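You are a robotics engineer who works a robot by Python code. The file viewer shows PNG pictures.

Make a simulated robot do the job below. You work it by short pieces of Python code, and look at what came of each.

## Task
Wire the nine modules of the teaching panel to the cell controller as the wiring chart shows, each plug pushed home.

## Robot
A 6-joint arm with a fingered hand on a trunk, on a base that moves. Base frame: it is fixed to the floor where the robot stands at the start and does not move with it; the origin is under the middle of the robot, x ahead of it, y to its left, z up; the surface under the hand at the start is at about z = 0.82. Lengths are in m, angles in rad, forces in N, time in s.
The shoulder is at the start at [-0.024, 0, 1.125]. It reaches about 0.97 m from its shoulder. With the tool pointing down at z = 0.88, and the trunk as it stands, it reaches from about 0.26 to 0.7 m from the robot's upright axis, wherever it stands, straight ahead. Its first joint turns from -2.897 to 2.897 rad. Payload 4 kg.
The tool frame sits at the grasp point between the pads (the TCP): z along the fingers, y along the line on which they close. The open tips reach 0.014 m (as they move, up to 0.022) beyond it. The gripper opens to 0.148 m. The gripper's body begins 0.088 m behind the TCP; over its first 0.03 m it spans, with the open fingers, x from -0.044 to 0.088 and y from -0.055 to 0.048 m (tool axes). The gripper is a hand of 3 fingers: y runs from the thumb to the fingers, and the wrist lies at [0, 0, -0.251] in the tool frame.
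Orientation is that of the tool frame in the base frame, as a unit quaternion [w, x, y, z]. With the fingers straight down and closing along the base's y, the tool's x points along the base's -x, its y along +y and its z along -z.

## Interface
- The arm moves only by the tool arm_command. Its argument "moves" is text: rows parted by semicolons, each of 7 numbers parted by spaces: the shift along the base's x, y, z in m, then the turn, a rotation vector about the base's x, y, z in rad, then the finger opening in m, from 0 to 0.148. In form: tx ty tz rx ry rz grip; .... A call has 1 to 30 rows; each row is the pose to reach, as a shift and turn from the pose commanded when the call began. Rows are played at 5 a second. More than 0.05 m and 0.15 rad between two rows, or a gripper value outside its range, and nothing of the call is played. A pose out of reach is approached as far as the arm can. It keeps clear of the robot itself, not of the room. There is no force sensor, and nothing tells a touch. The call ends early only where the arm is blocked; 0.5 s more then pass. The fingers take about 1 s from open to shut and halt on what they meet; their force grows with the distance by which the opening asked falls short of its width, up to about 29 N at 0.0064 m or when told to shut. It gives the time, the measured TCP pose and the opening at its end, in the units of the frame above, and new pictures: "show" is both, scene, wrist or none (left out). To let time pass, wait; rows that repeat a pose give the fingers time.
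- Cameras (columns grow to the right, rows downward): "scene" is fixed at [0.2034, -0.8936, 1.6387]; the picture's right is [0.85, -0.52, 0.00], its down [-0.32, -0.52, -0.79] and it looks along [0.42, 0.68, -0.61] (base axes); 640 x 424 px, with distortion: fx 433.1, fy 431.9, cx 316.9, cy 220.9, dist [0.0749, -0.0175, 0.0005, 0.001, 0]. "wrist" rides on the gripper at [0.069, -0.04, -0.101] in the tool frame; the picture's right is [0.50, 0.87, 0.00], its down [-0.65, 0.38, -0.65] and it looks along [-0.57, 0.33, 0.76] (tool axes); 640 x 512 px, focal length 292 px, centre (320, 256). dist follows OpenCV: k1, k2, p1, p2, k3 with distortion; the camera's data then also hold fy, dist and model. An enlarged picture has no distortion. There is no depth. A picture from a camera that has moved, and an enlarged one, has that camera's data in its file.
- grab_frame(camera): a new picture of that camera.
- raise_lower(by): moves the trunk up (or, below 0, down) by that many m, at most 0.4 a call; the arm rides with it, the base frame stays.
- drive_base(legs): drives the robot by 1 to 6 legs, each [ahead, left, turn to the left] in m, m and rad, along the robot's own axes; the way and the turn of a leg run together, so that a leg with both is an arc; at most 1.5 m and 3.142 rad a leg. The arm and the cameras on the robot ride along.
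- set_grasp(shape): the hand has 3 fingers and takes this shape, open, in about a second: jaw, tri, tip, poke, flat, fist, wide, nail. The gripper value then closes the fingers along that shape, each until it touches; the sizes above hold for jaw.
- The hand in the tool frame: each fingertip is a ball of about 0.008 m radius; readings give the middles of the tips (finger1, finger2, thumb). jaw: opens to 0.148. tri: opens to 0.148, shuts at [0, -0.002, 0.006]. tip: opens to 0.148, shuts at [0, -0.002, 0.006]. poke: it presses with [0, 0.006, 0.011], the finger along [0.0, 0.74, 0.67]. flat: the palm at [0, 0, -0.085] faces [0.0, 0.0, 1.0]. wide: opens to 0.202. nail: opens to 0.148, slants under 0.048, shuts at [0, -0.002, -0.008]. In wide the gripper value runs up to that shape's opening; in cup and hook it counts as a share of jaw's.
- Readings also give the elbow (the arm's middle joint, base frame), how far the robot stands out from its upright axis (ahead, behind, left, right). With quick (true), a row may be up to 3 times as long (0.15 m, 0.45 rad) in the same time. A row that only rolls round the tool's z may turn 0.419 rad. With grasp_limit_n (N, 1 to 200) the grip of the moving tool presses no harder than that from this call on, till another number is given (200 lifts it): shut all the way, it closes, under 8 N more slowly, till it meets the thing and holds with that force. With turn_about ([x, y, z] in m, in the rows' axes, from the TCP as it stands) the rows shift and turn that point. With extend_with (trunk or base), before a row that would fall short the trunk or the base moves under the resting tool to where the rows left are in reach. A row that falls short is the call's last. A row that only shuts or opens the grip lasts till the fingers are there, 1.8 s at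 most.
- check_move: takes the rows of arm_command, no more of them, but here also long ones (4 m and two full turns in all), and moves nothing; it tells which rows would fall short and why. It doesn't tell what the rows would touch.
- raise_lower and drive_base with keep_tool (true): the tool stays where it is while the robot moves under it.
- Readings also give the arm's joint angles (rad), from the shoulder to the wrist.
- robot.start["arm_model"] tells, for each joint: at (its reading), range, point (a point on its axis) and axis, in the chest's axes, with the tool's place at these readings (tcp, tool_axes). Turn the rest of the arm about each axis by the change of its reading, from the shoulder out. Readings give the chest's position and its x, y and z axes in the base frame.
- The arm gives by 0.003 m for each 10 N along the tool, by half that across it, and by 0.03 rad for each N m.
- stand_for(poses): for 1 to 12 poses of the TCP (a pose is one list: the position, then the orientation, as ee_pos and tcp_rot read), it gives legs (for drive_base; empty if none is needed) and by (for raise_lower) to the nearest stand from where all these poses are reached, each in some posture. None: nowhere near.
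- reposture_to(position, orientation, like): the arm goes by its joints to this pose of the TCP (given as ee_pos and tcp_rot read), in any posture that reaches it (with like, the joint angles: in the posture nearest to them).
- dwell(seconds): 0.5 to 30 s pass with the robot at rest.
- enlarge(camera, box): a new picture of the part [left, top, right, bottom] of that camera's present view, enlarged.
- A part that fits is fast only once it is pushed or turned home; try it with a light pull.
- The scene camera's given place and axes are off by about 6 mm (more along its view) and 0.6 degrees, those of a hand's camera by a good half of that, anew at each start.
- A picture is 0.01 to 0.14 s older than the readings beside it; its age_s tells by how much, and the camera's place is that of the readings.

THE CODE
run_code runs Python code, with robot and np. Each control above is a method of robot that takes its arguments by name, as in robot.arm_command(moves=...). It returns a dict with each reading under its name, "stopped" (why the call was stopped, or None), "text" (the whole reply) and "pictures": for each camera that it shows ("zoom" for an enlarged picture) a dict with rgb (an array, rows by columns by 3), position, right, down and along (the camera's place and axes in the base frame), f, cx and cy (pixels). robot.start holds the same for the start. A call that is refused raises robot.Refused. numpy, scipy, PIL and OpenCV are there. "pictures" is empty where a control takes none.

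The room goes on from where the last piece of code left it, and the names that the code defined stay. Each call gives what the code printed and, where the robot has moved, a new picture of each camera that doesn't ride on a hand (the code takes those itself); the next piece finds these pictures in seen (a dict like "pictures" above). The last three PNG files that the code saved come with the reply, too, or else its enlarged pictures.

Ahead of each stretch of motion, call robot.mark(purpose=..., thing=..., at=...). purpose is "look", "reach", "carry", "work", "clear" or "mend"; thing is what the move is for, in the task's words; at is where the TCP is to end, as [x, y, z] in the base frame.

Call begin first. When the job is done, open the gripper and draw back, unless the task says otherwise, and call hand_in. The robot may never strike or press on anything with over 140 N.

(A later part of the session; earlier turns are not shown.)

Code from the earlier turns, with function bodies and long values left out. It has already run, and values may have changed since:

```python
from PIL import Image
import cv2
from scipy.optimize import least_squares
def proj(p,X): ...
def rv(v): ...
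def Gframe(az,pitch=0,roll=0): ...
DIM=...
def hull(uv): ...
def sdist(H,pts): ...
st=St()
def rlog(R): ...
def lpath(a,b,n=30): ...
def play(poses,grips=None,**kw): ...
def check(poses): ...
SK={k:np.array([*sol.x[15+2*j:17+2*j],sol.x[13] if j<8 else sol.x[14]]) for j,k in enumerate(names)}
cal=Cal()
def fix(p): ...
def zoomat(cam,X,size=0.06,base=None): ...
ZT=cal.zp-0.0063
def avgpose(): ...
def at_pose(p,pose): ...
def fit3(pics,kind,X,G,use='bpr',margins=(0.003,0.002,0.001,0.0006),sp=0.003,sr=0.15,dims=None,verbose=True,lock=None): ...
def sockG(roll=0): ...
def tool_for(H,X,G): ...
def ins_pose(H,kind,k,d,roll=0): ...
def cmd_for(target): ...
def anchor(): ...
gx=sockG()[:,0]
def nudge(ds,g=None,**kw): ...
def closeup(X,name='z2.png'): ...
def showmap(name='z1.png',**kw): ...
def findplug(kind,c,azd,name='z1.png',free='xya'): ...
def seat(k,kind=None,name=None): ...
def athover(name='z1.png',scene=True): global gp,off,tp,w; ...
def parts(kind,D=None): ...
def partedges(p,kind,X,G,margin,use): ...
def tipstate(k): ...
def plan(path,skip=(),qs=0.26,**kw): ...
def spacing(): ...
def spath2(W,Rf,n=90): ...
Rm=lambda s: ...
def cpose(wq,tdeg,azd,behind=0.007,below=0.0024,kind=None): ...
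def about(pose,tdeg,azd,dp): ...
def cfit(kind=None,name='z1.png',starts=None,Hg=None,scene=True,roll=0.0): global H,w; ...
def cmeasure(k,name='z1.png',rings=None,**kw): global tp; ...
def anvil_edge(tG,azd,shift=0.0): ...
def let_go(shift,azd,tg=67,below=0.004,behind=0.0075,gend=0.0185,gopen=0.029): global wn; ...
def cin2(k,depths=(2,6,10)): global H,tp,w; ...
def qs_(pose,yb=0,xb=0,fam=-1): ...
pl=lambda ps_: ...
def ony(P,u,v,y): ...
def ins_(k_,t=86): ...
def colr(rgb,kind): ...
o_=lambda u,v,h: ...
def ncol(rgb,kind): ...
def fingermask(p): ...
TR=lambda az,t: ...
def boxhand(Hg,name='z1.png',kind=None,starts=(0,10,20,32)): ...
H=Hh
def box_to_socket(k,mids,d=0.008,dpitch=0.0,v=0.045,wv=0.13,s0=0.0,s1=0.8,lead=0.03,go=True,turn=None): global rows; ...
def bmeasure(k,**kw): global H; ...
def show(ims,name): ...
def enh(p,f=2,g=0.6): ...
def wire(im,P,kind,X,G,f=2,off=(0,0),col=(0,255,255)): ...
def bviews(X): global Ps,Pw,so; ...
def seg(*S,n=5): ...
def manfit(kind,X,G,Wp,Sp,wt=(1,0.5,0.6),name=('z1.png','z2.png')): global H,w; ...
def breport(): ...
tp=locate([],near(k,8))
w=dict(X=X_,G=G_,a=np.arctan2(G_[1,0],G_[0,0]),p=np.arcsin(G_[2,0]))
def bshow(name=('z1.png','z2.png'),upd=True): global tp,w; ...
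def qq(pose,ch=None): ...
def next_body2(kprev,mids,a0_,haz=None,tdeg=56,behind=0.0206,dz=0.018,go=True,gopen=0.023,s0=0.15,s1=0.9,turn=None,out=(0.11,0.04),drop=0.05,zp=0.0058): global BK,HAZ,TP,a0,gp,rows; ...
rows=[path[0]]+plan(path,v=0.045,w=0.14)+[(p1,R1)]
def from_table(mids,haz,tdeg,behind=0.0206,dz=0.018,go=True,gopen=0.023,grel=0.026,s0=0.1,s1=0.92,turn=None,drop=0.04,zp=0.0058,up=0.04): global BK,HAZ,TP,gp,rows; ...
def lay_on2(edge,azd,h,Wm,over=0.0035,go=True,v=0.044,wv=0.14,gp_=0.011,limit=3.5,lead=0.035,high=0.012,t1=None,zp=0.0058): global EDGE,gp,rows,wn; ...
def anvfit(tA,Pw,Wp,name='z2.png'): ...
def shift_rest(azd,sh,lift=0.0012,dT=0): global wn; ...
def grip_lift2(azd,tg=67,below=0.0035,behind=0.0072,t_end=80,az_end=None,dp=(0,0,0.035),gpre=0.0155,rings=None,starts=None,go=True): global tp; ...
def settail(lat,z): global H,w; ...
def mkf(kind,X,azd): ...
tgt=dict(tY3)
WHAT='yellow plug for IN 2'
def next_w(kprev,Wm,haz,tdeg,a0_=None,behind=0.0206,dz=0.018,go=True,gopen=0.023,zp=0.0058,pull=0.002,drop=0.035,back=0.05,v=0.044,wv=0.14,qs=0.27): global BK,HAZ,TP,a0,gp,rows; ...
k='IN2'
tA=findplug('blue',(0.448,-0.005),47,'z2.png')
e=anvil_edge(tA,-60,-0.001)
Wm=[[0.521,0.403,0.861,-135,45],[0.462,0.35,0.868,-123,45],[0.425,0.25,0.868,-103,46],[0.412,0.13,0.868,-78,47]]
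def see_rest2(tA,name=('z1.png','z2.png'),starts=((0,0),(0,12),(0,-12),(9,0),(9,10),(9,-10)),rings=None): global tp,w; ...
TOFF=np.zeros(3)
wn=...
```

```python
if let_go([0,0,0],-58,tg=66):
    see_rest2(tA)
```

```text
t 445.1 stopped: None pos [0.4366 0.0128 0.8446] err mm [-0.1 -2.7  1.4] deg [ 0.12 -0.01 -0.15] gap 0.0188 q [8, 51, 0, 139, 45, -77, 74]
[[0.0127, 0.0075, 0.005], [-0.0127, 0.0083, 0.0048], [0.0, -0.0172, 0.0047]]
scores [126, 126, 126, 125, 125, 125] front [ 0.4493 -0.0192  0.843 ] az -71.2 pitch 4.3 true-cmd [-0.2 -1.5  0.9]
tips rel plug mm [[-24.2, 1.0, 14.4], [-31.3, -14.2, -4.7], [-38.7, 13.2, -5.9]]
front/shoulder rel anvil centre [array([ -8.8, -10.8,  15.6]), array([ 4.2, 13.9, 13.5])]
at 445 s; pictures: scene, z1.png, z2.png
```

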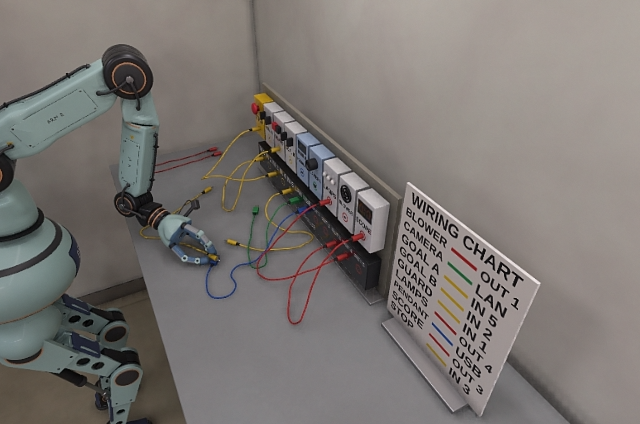

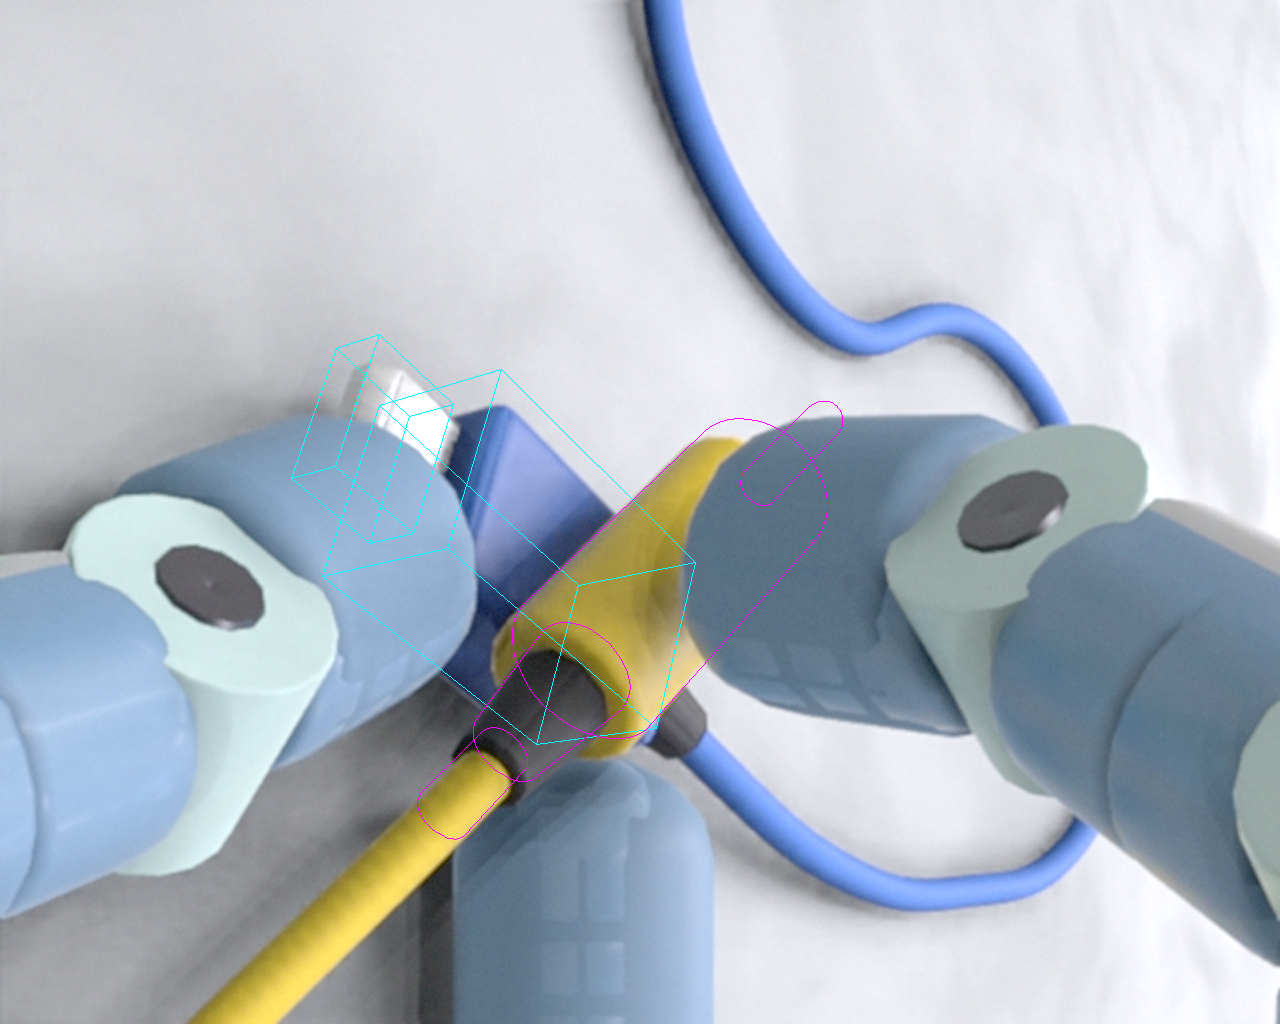

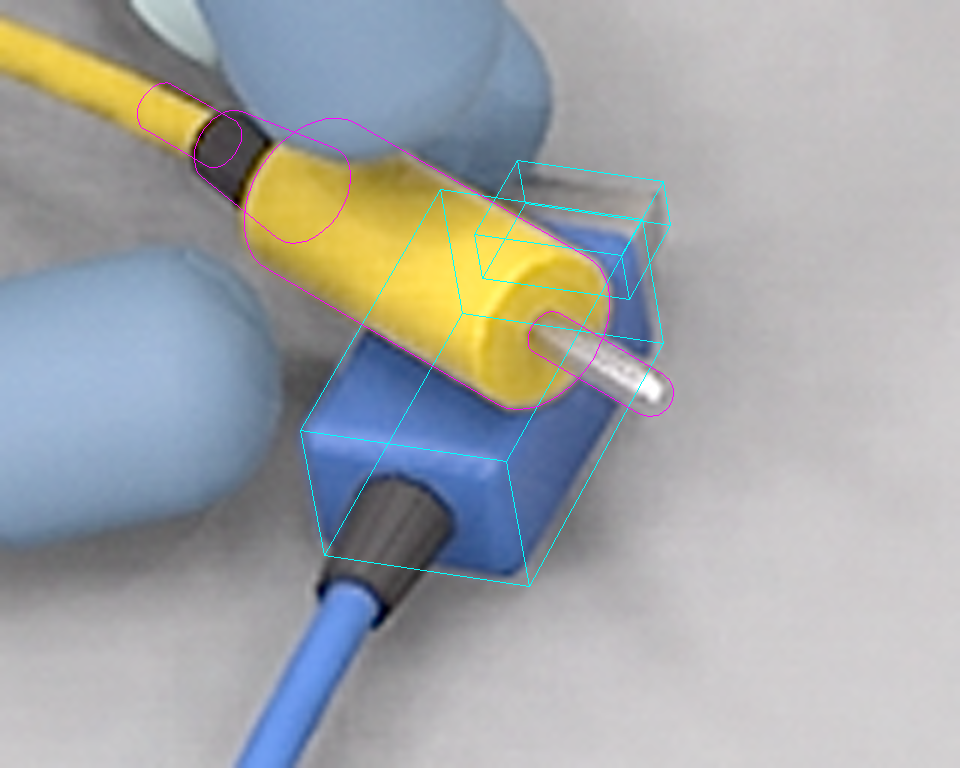

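```python
def rest_joint(tA,Wp=None,name=('z1.png','z2.png'),zsd=0.0004):
    """joint fit of the resting plug and the hand's offset; Wp: hand-picked edge points of the rest in the 2x wrist picture"""
    global tp,w,TOFF
    kind=tgt['kind'];pose=avgpose();L=DIM[kind]['L'];p=zoomat('wrist',wn['X']-0.012*wn['G'][:,0],0.08);Ps=fix(zoomat('scene',wn['X']));B=parts(kind);BA=parts(tA['kind']);c_=tA['X']-0.0139*tA['G'][:,0]
    X0,G0=w['X'].copy(),w['G'].copy();x=np.r_[np.zeros(5),TOFF];get=lambda x:(X0+G0@x[:3],G0@rv([0,x[3],x[4]]))
    for mg in(0.003,0.002,0.0015,0.001,0.0006):
        X_,G_=get(x);Pw=at_pose(p,(pose[0]+x[5:],pose[1]));E=[partedges(P,kind,X_,G_,mg,'bpr') for P in(Pw,Ps)]
        def f(x):
            X_,G_=get(x);Pw=at_pose(p,(pose[0]+x[5:],pose[1]));r=[]
            for P,e_ in zip((Pw,Ps),E):
                sc=P['f']/((X_-P['position'])@P['along'])
                r+=[sdist(hull(proj(P,X_+q_@G_.T)),ee)/sc*1000 for q_,ee in zip(B,e_) if len(ee)]
            sc=Pw['f']/((c_-Pw['position'])@Pw['along'])
            if Wp: r+=[sdist(hull(proj(Pw,tA['X']+q_@tA['G'].T)),ee/2)/sc*1000 for q_,ee in zip(BA,Wp) if len(ee)]
            mid=X_-0.019*G_[:,0]
            return np.concatenate(r+[x[:5]/np.r_[[0.005]*3,0.2,0.2]*0.3,x[5:]/[0.003,0.003,0.0012]*0.3,[(mid[2]-ZT-0.0194)/zsd*0.3]])
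        x=least_squares(f,x,loss='cauchy',f_scale=max(0.15,mg*300),x_scale=np.r_[[0.001]*3,0.04,0.04,[0.001]*3],max_nfev=30).x
    X_,G_=get(x);TOFF=x[5:].copy();tp=(pose[0]+TOFF,pose[1]);Pw=at_pose(p,tp);w=dict(X=X_,G=G_,a=np.arctan2(G_[1,0],G_[0,0]),p=np.arcsin(G_[2,0]),E=E)
    print('front',w['X'],'az %.1f pitch %.1f'%tuple(np.degrees([w['a'],w['p']])),'true-cmd',np.round((tp[0]-st.p)*1000,1),'TOFF',np.round(TOFF*1000,1),[[len(q) for q in e_] for e_ in E])
    print('tips rel plug mm',[np.round(w['G'].T@(tp[0]+tp[1]@np.array(t_)-w['X'])*1000,1).tolist() for t_ in st.r['fingertips']])
    print('front/shoulder rel anvil centre',[np.round((w['X']-s_*w['G'][:,0]-c_)@tA['G']*1000,1) for s_ in(0,L)])
    a_=wire(enh(Pw),Pw,tA['kind'],tA['X'],tA['G'])
    for q_ in B: cv2.polylines(a_,[(hull(proj(Pw,w['X']+q_@w['G'].T))*2).astype(np.int32)],True,(255,0,255),1)
    Image.fromarray(a_).save(name[0]);o=proj(Ps,c_).astype(int)-[80,64];b_=cv2.resize(enh(Ps,1)[o[1]:o[1]+128,o[0]:o[0]+160],None,fx=6,fy=6,interpolation=cv2.INTER_CUBIC);b_=wire(b_,Ps,tA['kind'],tA['X'],tA['G'],6,o)
    for q_ in B: cv2.polylines(b_,[((hull(proj(Ps,w['X']+q_@w['G'].T))-o)*6).astype(np.int32)],True,(255,0,255),1)
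    Image.fromarray(b_).save(name[1])
TOFF=np.array([0.0015,-0.001,0.0])
rest_joint(tA,[seg((525,425),(605,510),(449,682),(480,707),n=8),np.zeros((0,2)),seg((691,693),(703,712),(650,745),(668,756)),np.zeros((0,2))])
```

```text
front [ 0.4496 -0.0181  0.8419] az -70.9 pitch 3.8 true-cmd [ 1.2 -1.9  1.2] TOFF [ 1.4 -0.4  0.3] [[105, 1, 14, 0], [63, 18, 6, 0]]
tips rel plug mm [[-22.5, 1.6, 15.4], [-29.5, -13.6, -3.7], [-36.7, 14.0, -5.0]]
front/shoulder rel anvil centre [array([ -7.8, -10.2,  14.6]), array([ 5.1, 14.6, 12.7])]
at 445 s; pictures: z1.png, z2.png
```

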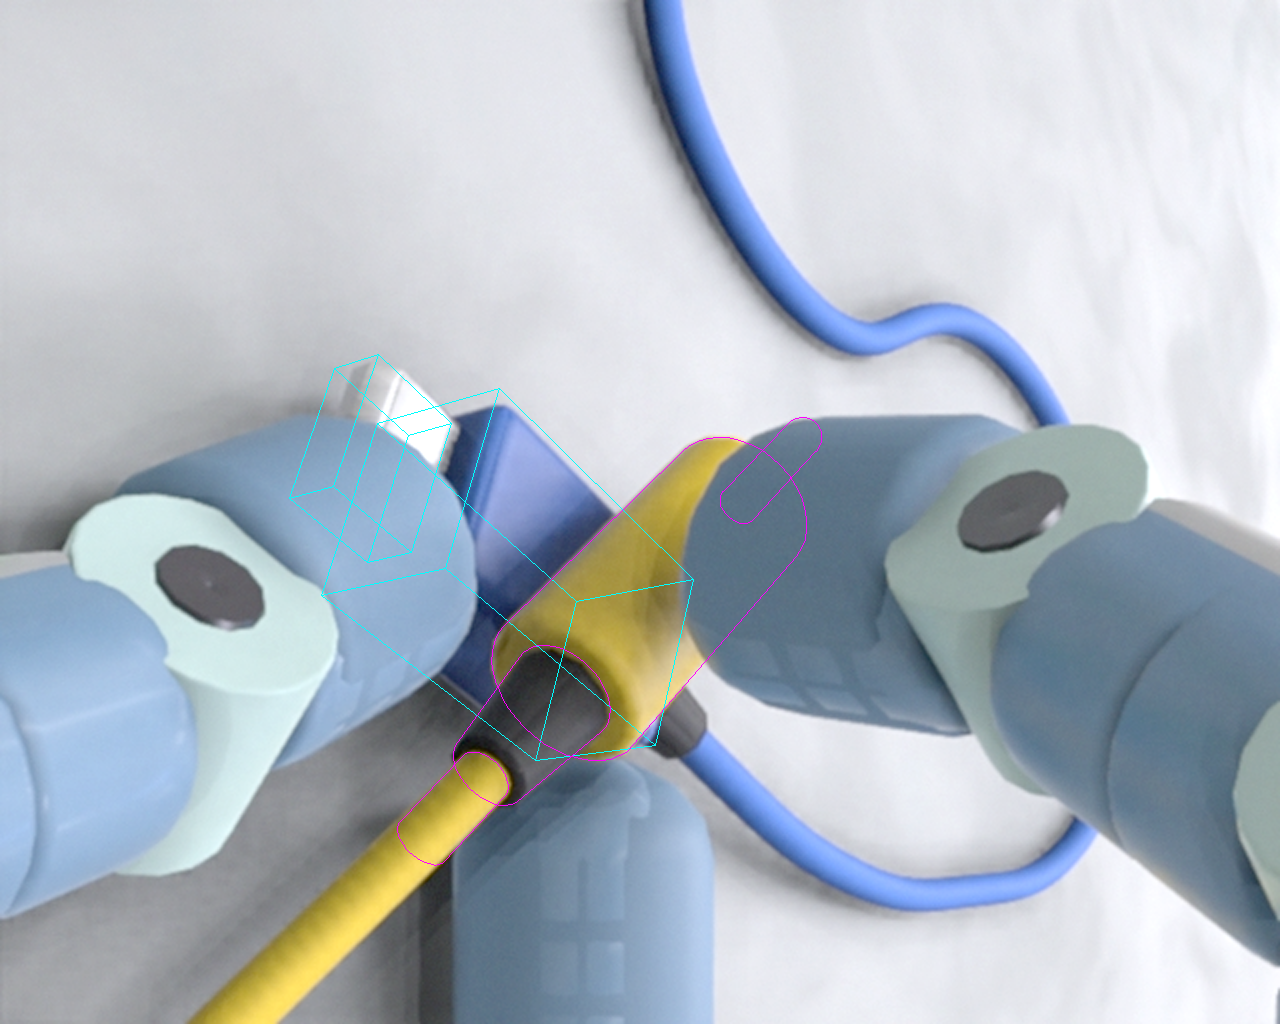

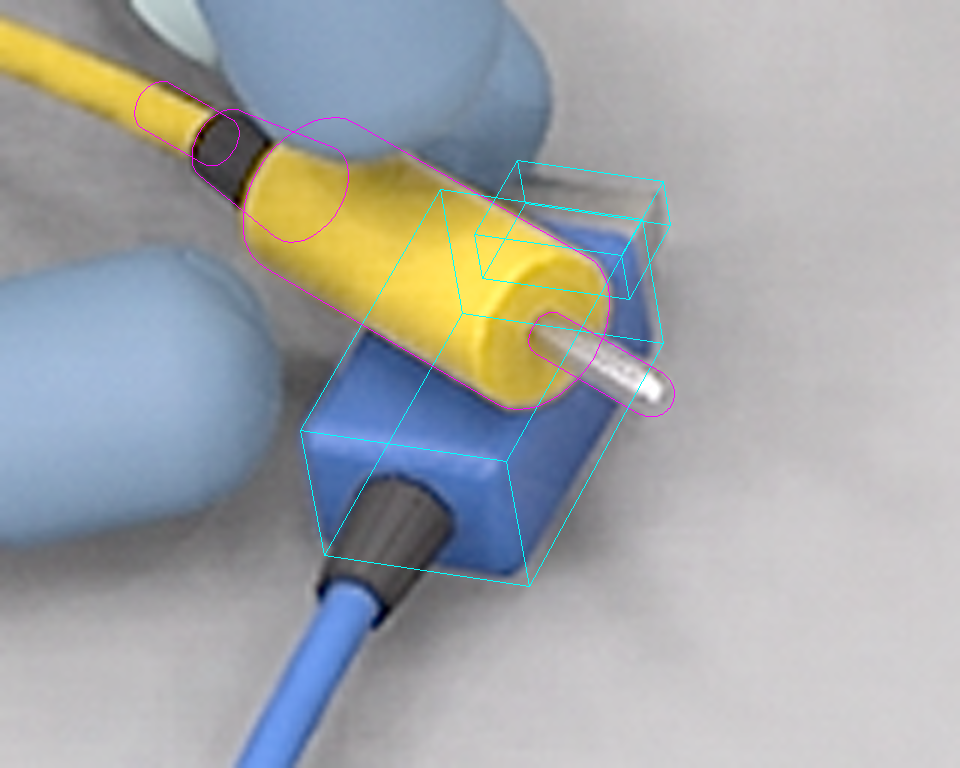

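```python
def grip_lift3(azd,tg=67,below=0.0036,behind=0.0075,t_end=78,az_end=None,dp=(0,0,0.035),gpre=0.0155,go=True):
    global tp
    anchor();e_=cmd_for(cpose(w,tg,azd,below=below,behind=behind));a_=(st.p.copy(),st.R.copy());n=int(np.ceil(max(np.linalg.norm(rlog(e_[1]@a_[1].T))/0.125,np.linalg.norm(e_[0]-a_[0])/0.004,1)))
    L_=lpath(a_,e_,n+1)[1:];print('adjust',np.round((e_[0]-a_[0])*1000,1),n,'rows');az_end=azd if az_end is None else az_end;dp=np.array(dp,float)
    ang=np.radians(np.hypot(t_end-tg,az_end-azd));m=int(max(3,np.ceil(ang/0.125+0.8),np.ceil(np.linalg.norm(dp)/0.03+1)));S=(np.arange(1,m+1)-0.7)/(m-0.7)
    U=[about(e_,tg+(t_end-tg)*s_,azd+(az_end-azd)*s_,dp*[s_*s_,s_*s_,1-(1-s_)**1.6]) for s_ in S]
    c_=check(L_+U).split('\n')[0]
    if not go or 'every row' not in c_: print(c_,[np.round(p_,3).tolist() for p_,_ in U]);return
    robot.mark(purpose='reach',thing=WHAT+': grip its strain relief',at=[float(x) for x in e_[0]])
    r=play(L_+[e_]*3,[st.g]*(n-1)+[min(st.g,gpre)]+[0.004]*3,grasp_limit_n=5);print(r['fingertips'],'spacing %.1f'%spacing())
    robot.mark(purpose='carry',thing=WHAT,at=[float(x) for x in SK[k]-0.045*gx])
    r=play(U);print(r['fingertips'],'spacing %.1f'%spacing())
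    pose=avgpose();tp=(pose[0]+TOFF,pose[1]);s_=cfit(starts=[(0,0),(8,0),(15,0),(8,8),(8,-8)]);closeup(w['X']-0.02*w['G'][:,0]);return s_
grip_lift3(-69,68,t_end=78,az_end=-60,dp=(0.015,0.006,0.045))
```

```text
adjust [-0.8  4.3 -0.4] 2 rows
t 447.3 stopped: None pos [0.4359 0.019  0.8423] err mm [ 0.  -0.8 -0.5] deg [-0.14 -0.04  0.1 ] gap 0.0063 q [2, 52, 0, 133, 62, -73, 72]
[[0.011, 0.0058, 0.0043], [-0.0096, 0.0055, 0.0064], [-0.0003, -0.0101, 0.0058]] spacing 18.2
t 449.0 stopped: None pos [0.4496 0.0239 0.8882] err mm [-0.4 -1.8  1.3] deg [0.23 0.03 0.14] gap 0.0056 q [3, 52, 0, 137, 56, -87, 74]
[[0.0071, 0.0047, 0.004], [-0.0078, 0.0058, 0.0054], [-0.0003, -0.0101, 0.0058]] spacing 17.6
scores [137, 136, 135, 134, 133] in hand: pitch up 8.3 yaw -0.5 world az -60.5 pitch -3.8 [[64, 17, 0, 0], [67, 30, 0, 0]] sd [0.16 0.06 0.05]
tips rel plug mm [[-34.4, -0.8, 9.4], [-34.7, -9.2, -3.1], [-34.7, 8.3, -4.6]]
at 449 s; pictures: scene, z1.png, z2.png
```

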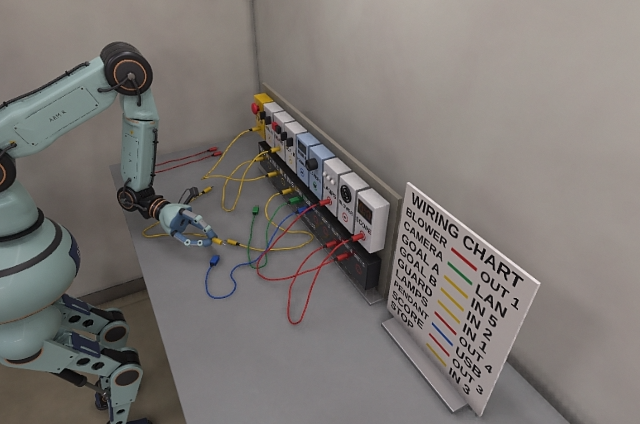

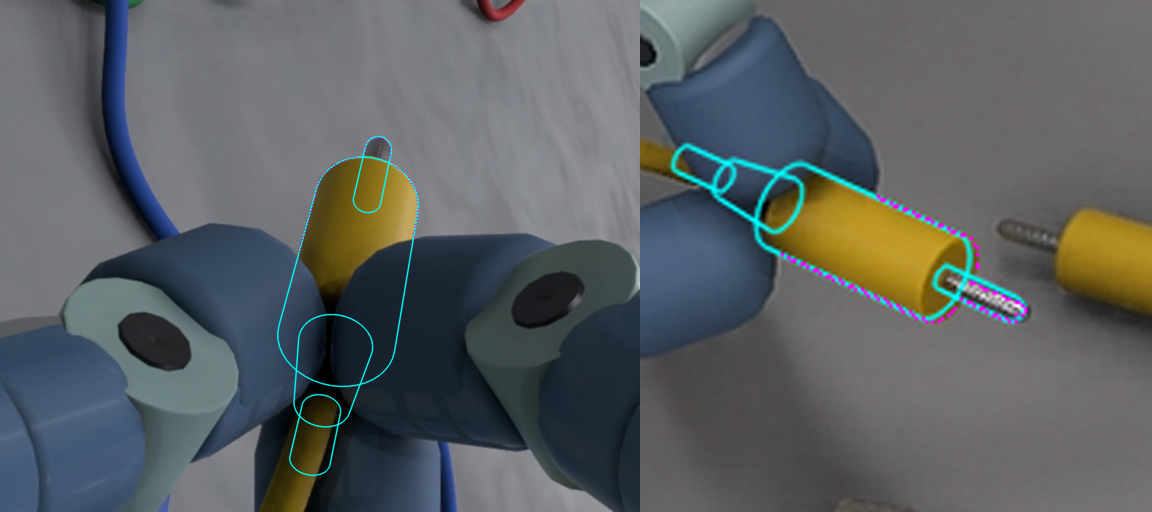

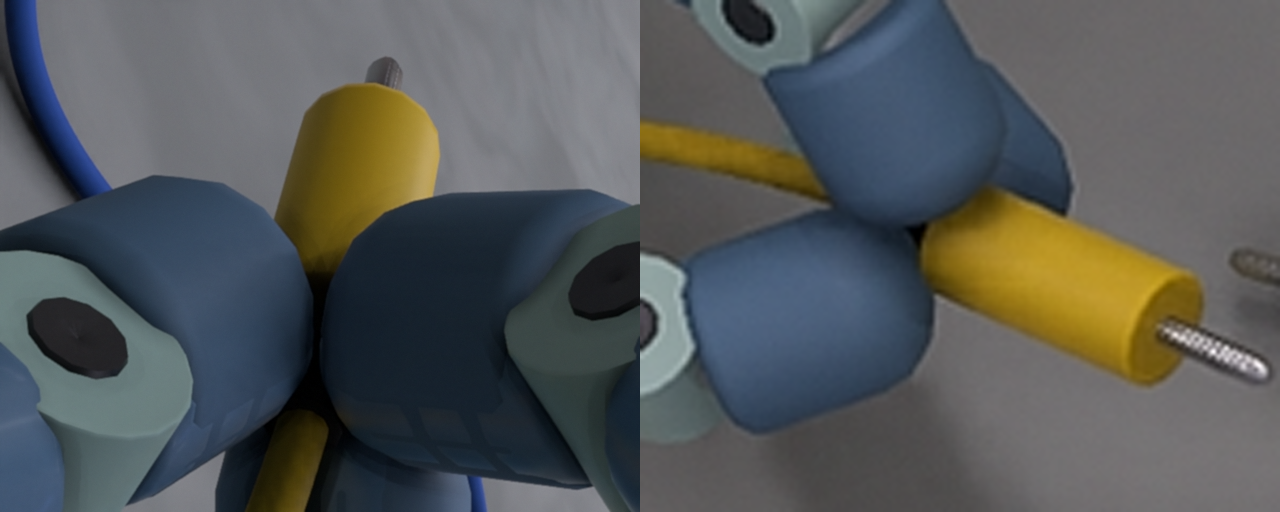

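```python
def azT(R):
    z_=R[:,2];return np.degrees(np.arctan2(z_[1],z_[0])),np.degrees(np.arccos(-z_[2]))
def to_socket2(k,Wm,d=0.008,dpitch=0.0,v=0.044,wv=0.135,lead=0.025,go=True,limit=None,offc=(0.0008,-0.0022,0.0005),fine=True,leadv=(0,0,0.002),**kw):
    global rows
    kind=tgt['kind'];G_=Gframe(cal.az,np.radians(dpitch));Xt=SK[k]-d*gx-DIM[kind]['pl']*G_[:,0];e_=tool_for(H,Xt,G_);e_=(e_[0]-np.array(offc),e_[1])
    a0_,a1_=azT(st.R),azT(e_[1]);d0=rlog(TR(*np.radians(a0_)).T@st.R);d1=rlog(TR(*np.radians(a1_)).T@e_[1])
    W=[list(st.p)+list(a0_)]+[list(x) for x in Wm]+[list(e_[0]-lead*gx+leadv)+list(a1_),list(e_[0])+list(a1_)]
    path=spath2(W,TR);n=len(path);path=[(p_,R_@rv(d0+(d1-d0)*min(1,i/(0.85*n)))) for i,(p_,R_) in enumerate(path)]
    rows=plan(path,v=v,w=wv);c_=check(rows).split('\n')[0]
    tipd=[-(p_+R_@(H[0]+DIM[kind]['pl']*H[1][:,0])-SK[k])@gx*1000 for p_,R_ in rows];print(c_,'pin to face',np.round(tipd,0),'end az,T',np.round(a1_,1))
    if not go or 'every row' not in c_ or min(tipd)<2.5: print([np.round(p_,3).tolist()+[int(azT(R_)[0])] for p_,R_ in rows]);return
    robot.mark(purpose='carry',thing=WHAT,at=[float(x) for x in e_[0]])
    r=play(rows,**({'grasp_limit_n':limit} if limit else {}));print(r['fingertips'],'spacing %.1f'%spacing())
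    if fine: e=cmeasure(k,**kw);closeup(SK[k]-0.015*gx);return e
    return True
Wm=[[0.52,0.085,0.945,-38,78],[0.572,0.18,0.985,-16,79],[0.60,0.255,0.97,-6,80],[0.642,0.275,0.925,-4,81]]
to_socket2('IN2',Wm,go=False)
```

```text
q start [2, 52, 0, 137, 56, -87, 74] end [-6, 53, 0, 116, 9, -79, 59] min|q6| 79 limit margin 4 ikerr 0.0000
clear {'panel': (0.038, 'tips', 1.0), 'plugs': (0.029, 'tips', 1.0), 'table': (0.041, 'palm', 0.0)}
12 rows
every row is in reach pin to face [243. 214. 187. 163. 144. 129. 118. 105.  80.  52.  22.   9.] end az,T [-3.7 81.7]
[[0.463, 0.035, 0.897, -56], [0.488, 0.054, 0.918, -48], [0.512, 0.077, 0.938, -40], [0.534, 0.102, 0.957, -32], [0.552, 0.132, 0.973, -25], [0.569, 0.169, 0.984, -17], [0.581, 0.212, 0.985, -11], [0.597, 0.25, 0.973, -6], [0.624, 0.271, 0.946, -4], [0.652, 0.276, 0.913, -3], [0.681, 0.274, 0.897, -3], [0.695, 0.273, 0.897, -3]]
at 449 s; pictures: scene
```

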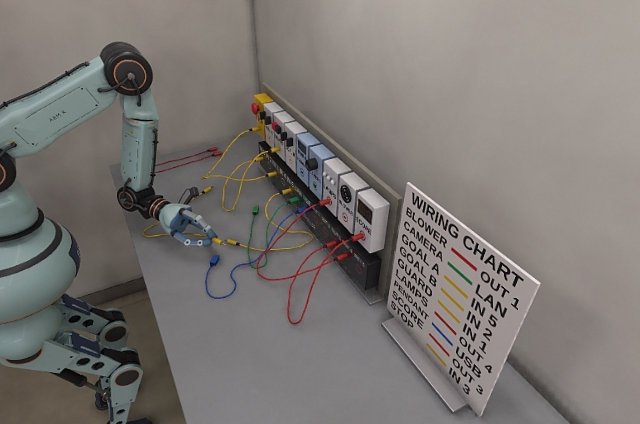

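```python
to_socket2('IN2',Wm,v=0.04,rings=['IN2','IN4','GOALA','GOALB'])
im,g=showmap('z3.png',x0=0.25,x1=0.85,y0=-0.2,y1=0.7,res=0.0008)
```

```text
q start [2, 52, 0, 137, 56, -87, 74] end [-6, 53, 0, 116, 9, -79, 59] min|q6| 79 limit margin 4 ikerr 0.0000
clear {'panel': (0.038, 'tips', 1.0), 'plugs': (0.029, 'tips', 1.0), 'table': (0.041, 'palm', 0.0)}
13 rows
every row is in reach pin to face [244. 216. 190. 166. 147. 132. 122. 113.  96.  72.  48.  21.   9.] end az,T [-3.7 81.7]
t 452.1 stopped: None pos [0.6951 0.2706 0.8979] err mm [ 0.5 -2.7  1.2] deg [-0.08  0.06 -0.05] gap 0.0035 q [-5, 53, 0, 116, 9, -78, 59]
[[0.0068, 0.0044, 0.0053], [-0.0078, 0.0058, 0.0054], [-0.0003, -0.0101, 0.0058]] spacing 17.6
true [0.6957 0.2709 0.8983] true-cmd mm [ 1.06 -2.43  1.6 ] [-0.33  0.1  -0.07] 3
scores [56, 54, 54, 53, 52, 52] in hand: pitch up 9.4 yaw 1.4 world az -2.4 pitch 1.0 [[18, 0, 0, 0], [58, 25, 0, 0]] sd [0.19 0.18 0.12]
tips rel plug mm [[-35.5, 0.1, 8.8], [-37.6, -8.6, -2.9], [-37.0, 8.9, -4.7]]
TIP rel socket mm [-5.24  0.7   1.97] front gap 18.93 roll,pitch(down+),yaw [ 0.4 -1.   1.8] [-50.9  -0.7   1.2]
at 452 s; pictures: scene, z1.png, z2.png, z3.png
```

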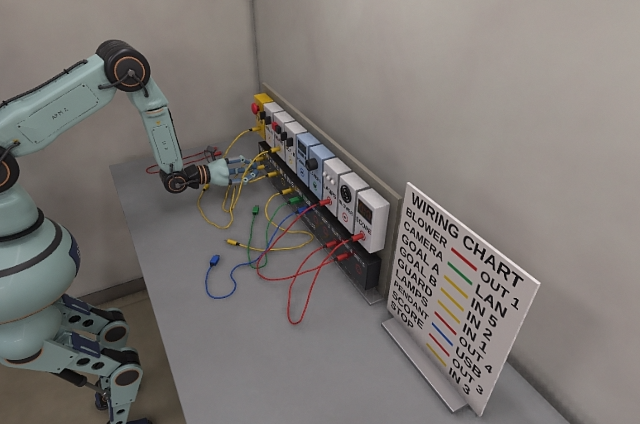

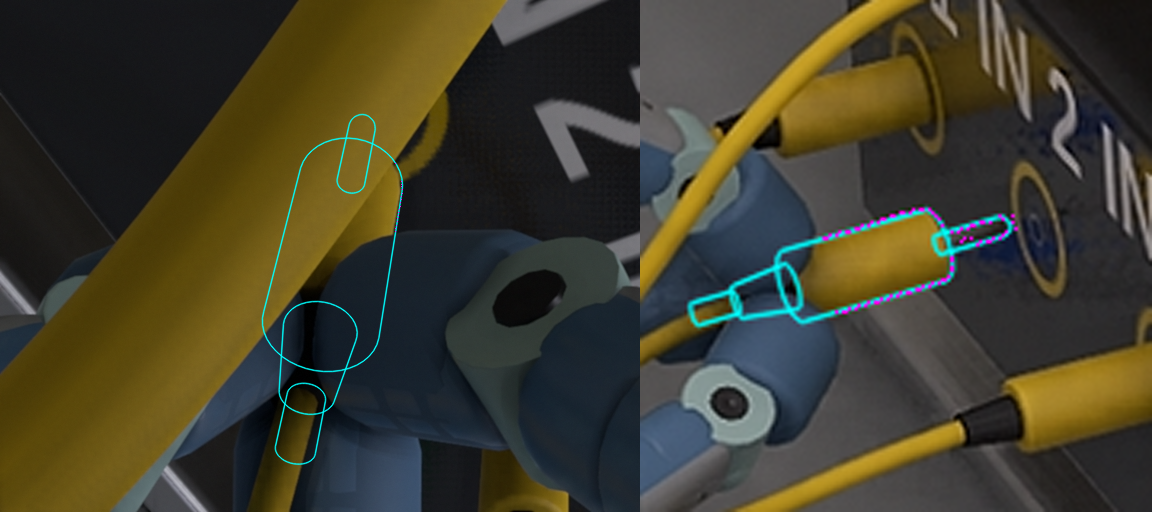

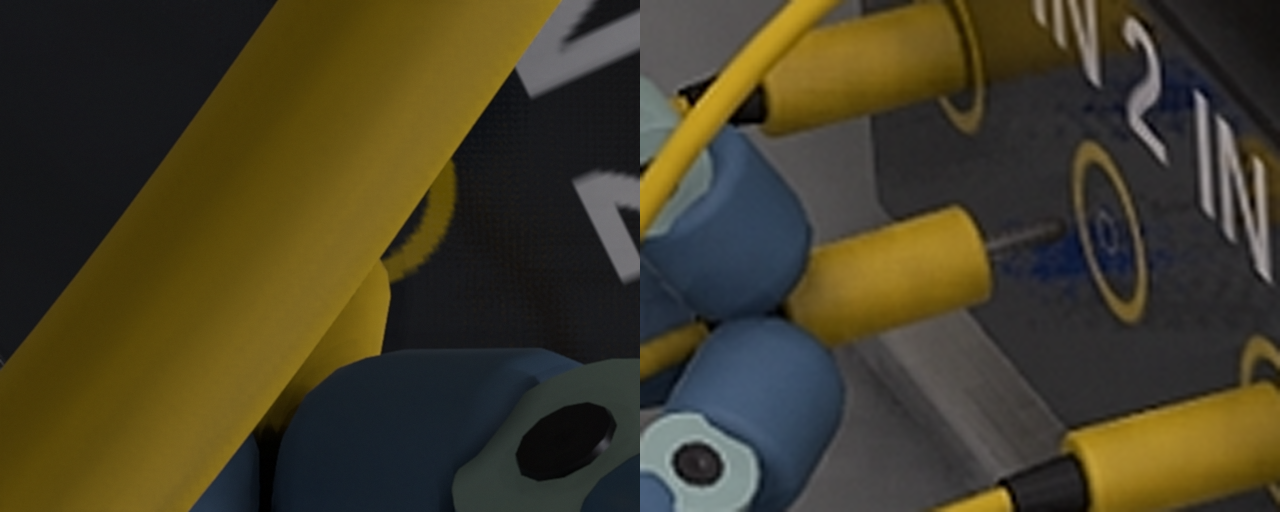

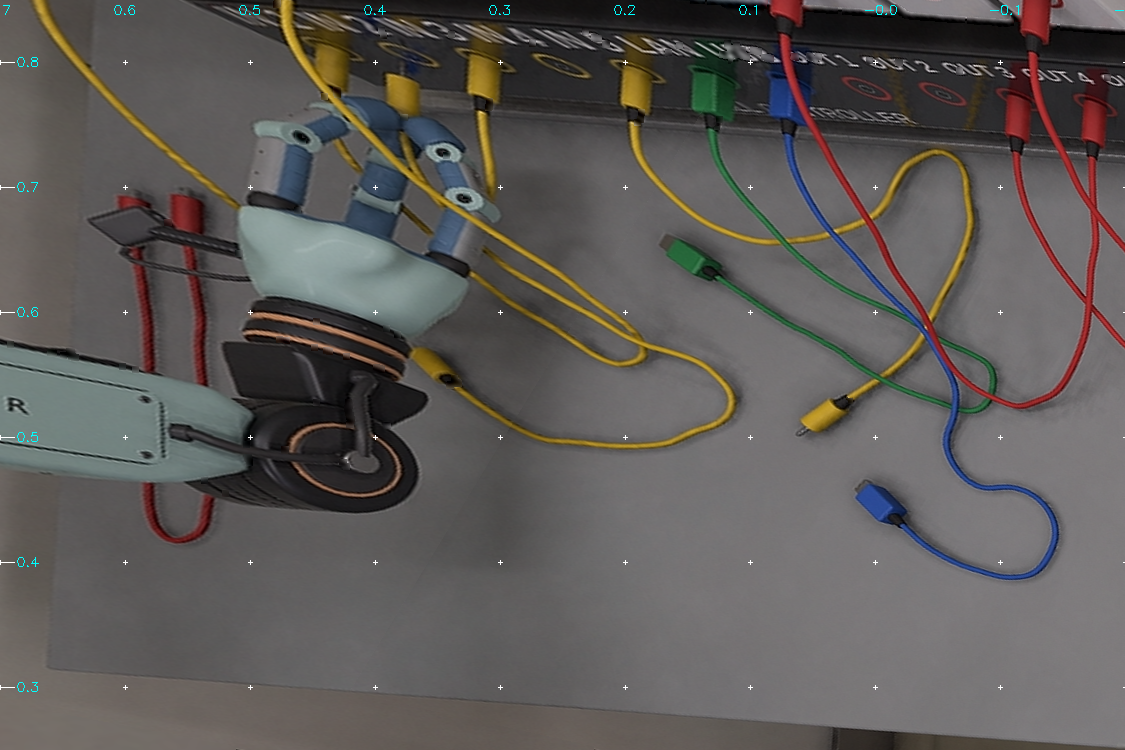

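```python
def ringov(k,name=('z1.png','z2.png'),rads=(0.0088,0.0108,0.0022)):
    kind=tgt['kind'];Pw=at_pose(zoomat('wrist',SK[k]-0.01*gx,0.04),tp);Ps=fix(zoomat('scene',SK[k]-0.01*gx));o=proj(Ps,SK[k]-0.015*gx).astype(int)-[60,48]
    a_=enh(Pw);b_=cv2.resize(enh(Ps,1)[o[1]:o[1]+96,o[0]:o[0]+120],None,fx=10,fy=10,interpolation=cv2.INTER_CUBIC);t_=np.linspace(0,2*np.pi,60);G=sockG()
    for im,P,f_,oo in((a_,Pw,2,0),(b_,Ps,10,o)):
        for r_ in rads: cv2.polylines(im,[((proj(P,SK[k]+r_*(np.cos(t_)[:,None]*G[:,1]+np.sin(t_)[:,None]*G[:,2]))-oo)*f_).astype(np.int32)],True,(0,255,255),1)
        for q_ in parts(kind): cv2.polylines(im,[((hull(proj(P,w['X']+q_@w['G'].T))-oo)*f_).astype(np.int32)],True,(255,0,255),1)
    Image.fromarray(a_).save(name[0]);Image.fromarray(b_).save(name[1])
ringov('IN2')
```

```text
at 452 s; pictures: z1.png, z2.png
```

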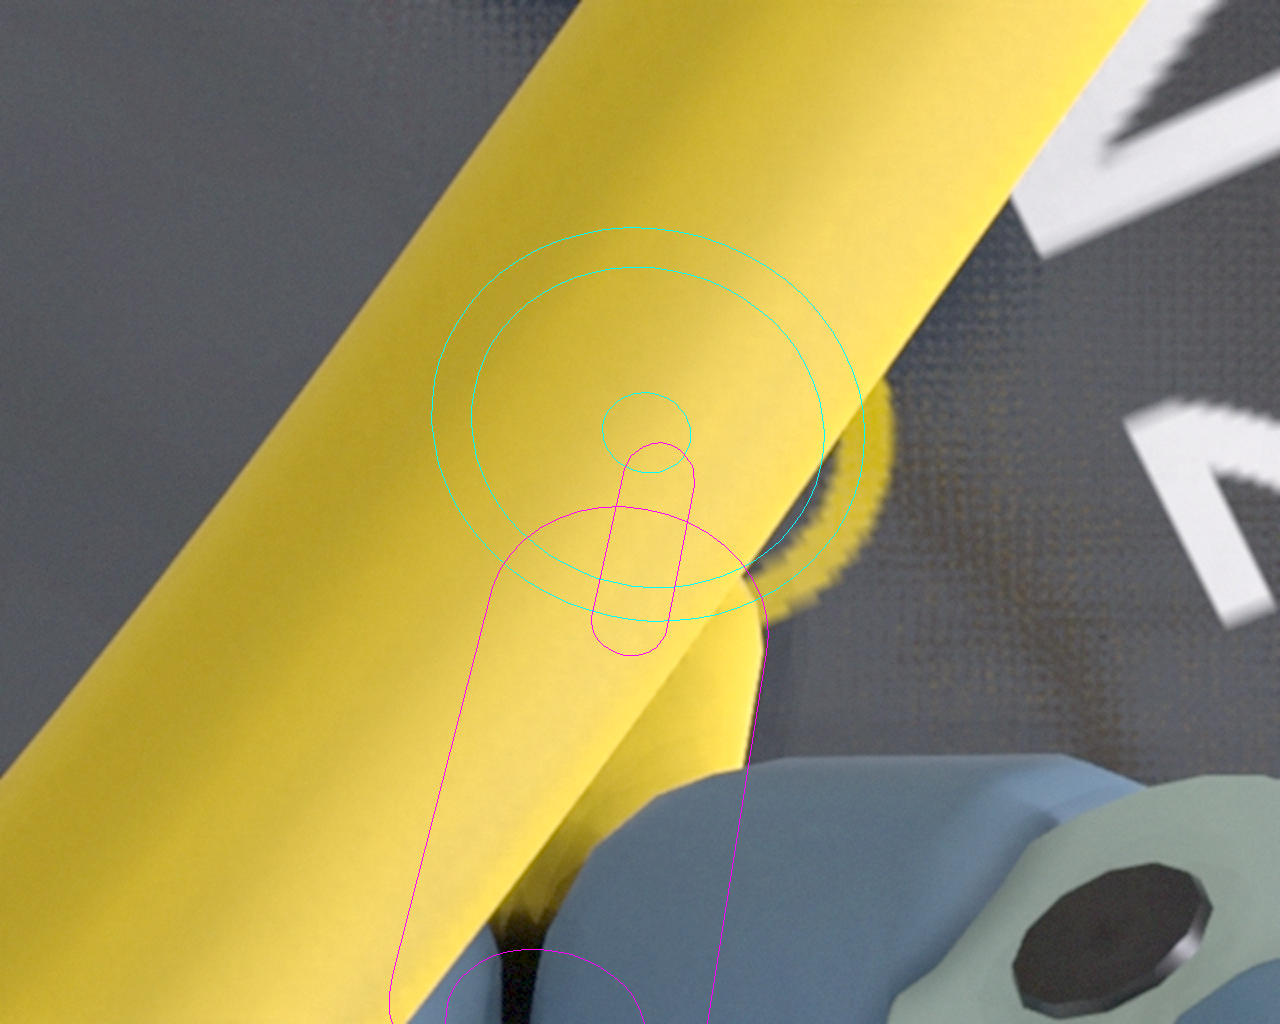

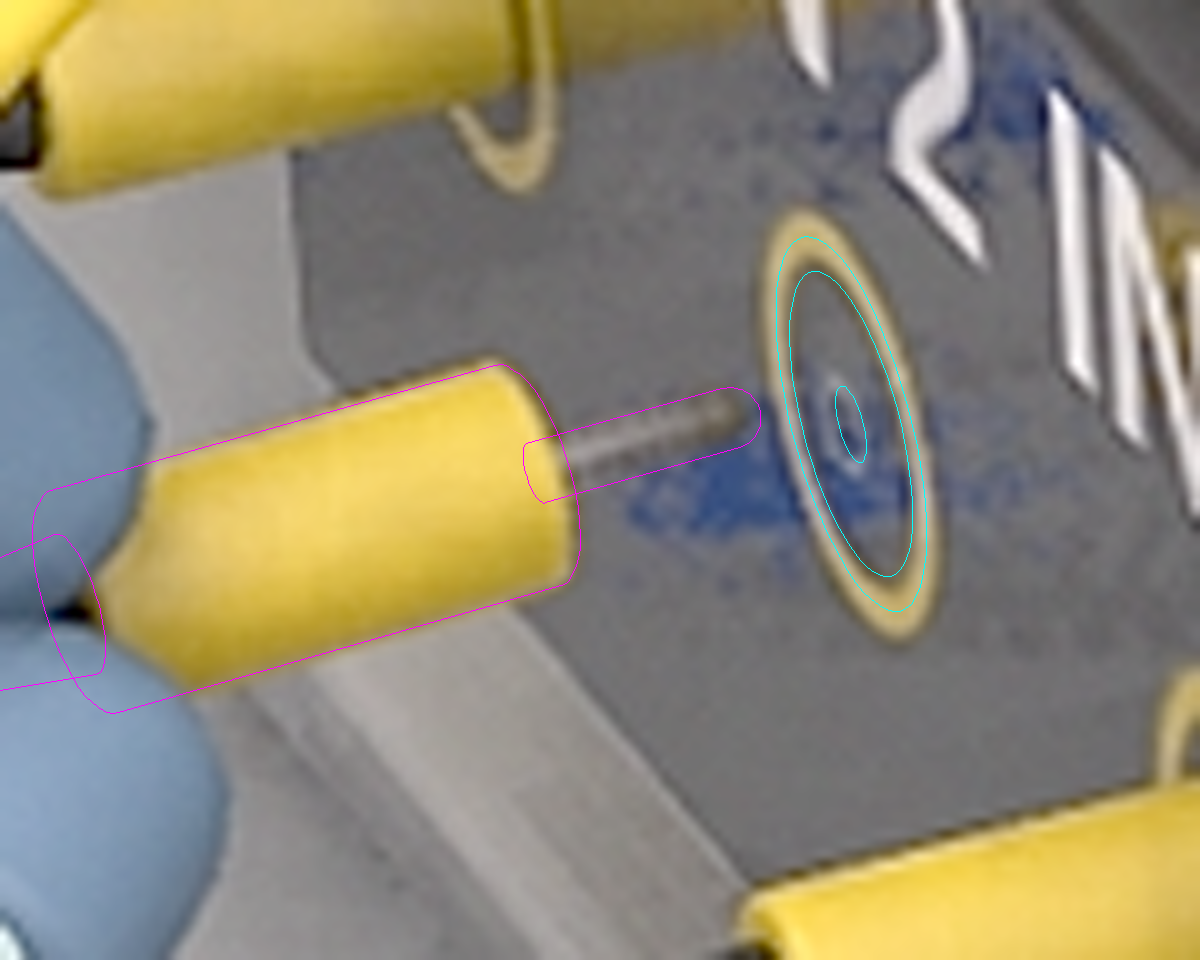

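```python
print(k, st.p, st.g, tipstate(k))
RINGS=['IN2','IN4','GOALA','GOALB']
FREE=(tp[0]-st.p)@gx*1000
tip,tail=tipstate(k)
robot.mark(purpose='work',thing=WHAT+': push into '+k,at=[float(x) for x in ins_pose(H,'yellow',k,-DIM['yellow']['pl'])[0]])
r=nudge([[1.5,-tip[1],-tip[2]*1.08],[3.6,-tip[1],-tip[2]*1.08]]);print(r['fingertips'])
cmeasure(k,rings=RINGS,starts=[(9,1)]);ringov('IN2',name=('z2.png','z3.png'),rads=(0.0096,0.0123,0.0022))
```

```text
IN2 [0.6946 0.2733 0.8967] 0.004 (array([-5.241 ,  0.6961,  1.9705]), array([-50.9113,  -0.7436,   1.1678]))
t 453.0 stopped: None pos [0.6982 0.2699 0.895 ] err mm [ 0.  -2.4  0.4] deg [-0.08  0.06 -0.05] gap 0.0035 q [-5, 53, 0, 115, 9, -78, 59]
[[0.0085, 0.0058, 0.005], [-0.0084, 0.0058, 0.0071], [-0.0003, -0.0101, 0.0058]]
true [0.6991 0.2699 0.8952] true-cmd mm [ 0.89 -2.44  0.61] [-0.31  0.09 -0.11] 3
scores [-15, -22] in hand: pitch up 16.2 yaw -2.5 world az -6.2 pitch 7.8 [[13, 0, 0, 0], [57, 30, 0, 0]] sd [0.16 0.23 0.18]
tips rel plug mm [[-34.1, -3.8, 13.4], [-35.8, -12.5, -1.1], [-38.1, 5.2, -1.9]]
TIP rel socket mm [-1.88  0.36  2.18] front gap 15.45 roll,pitch(down+),yaw [ 0.6 -7.8 -1.9] [-47.1   1.9  -4. ]
at 453 s; pictures: scene, z1.png, z2.png, z3.png
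```

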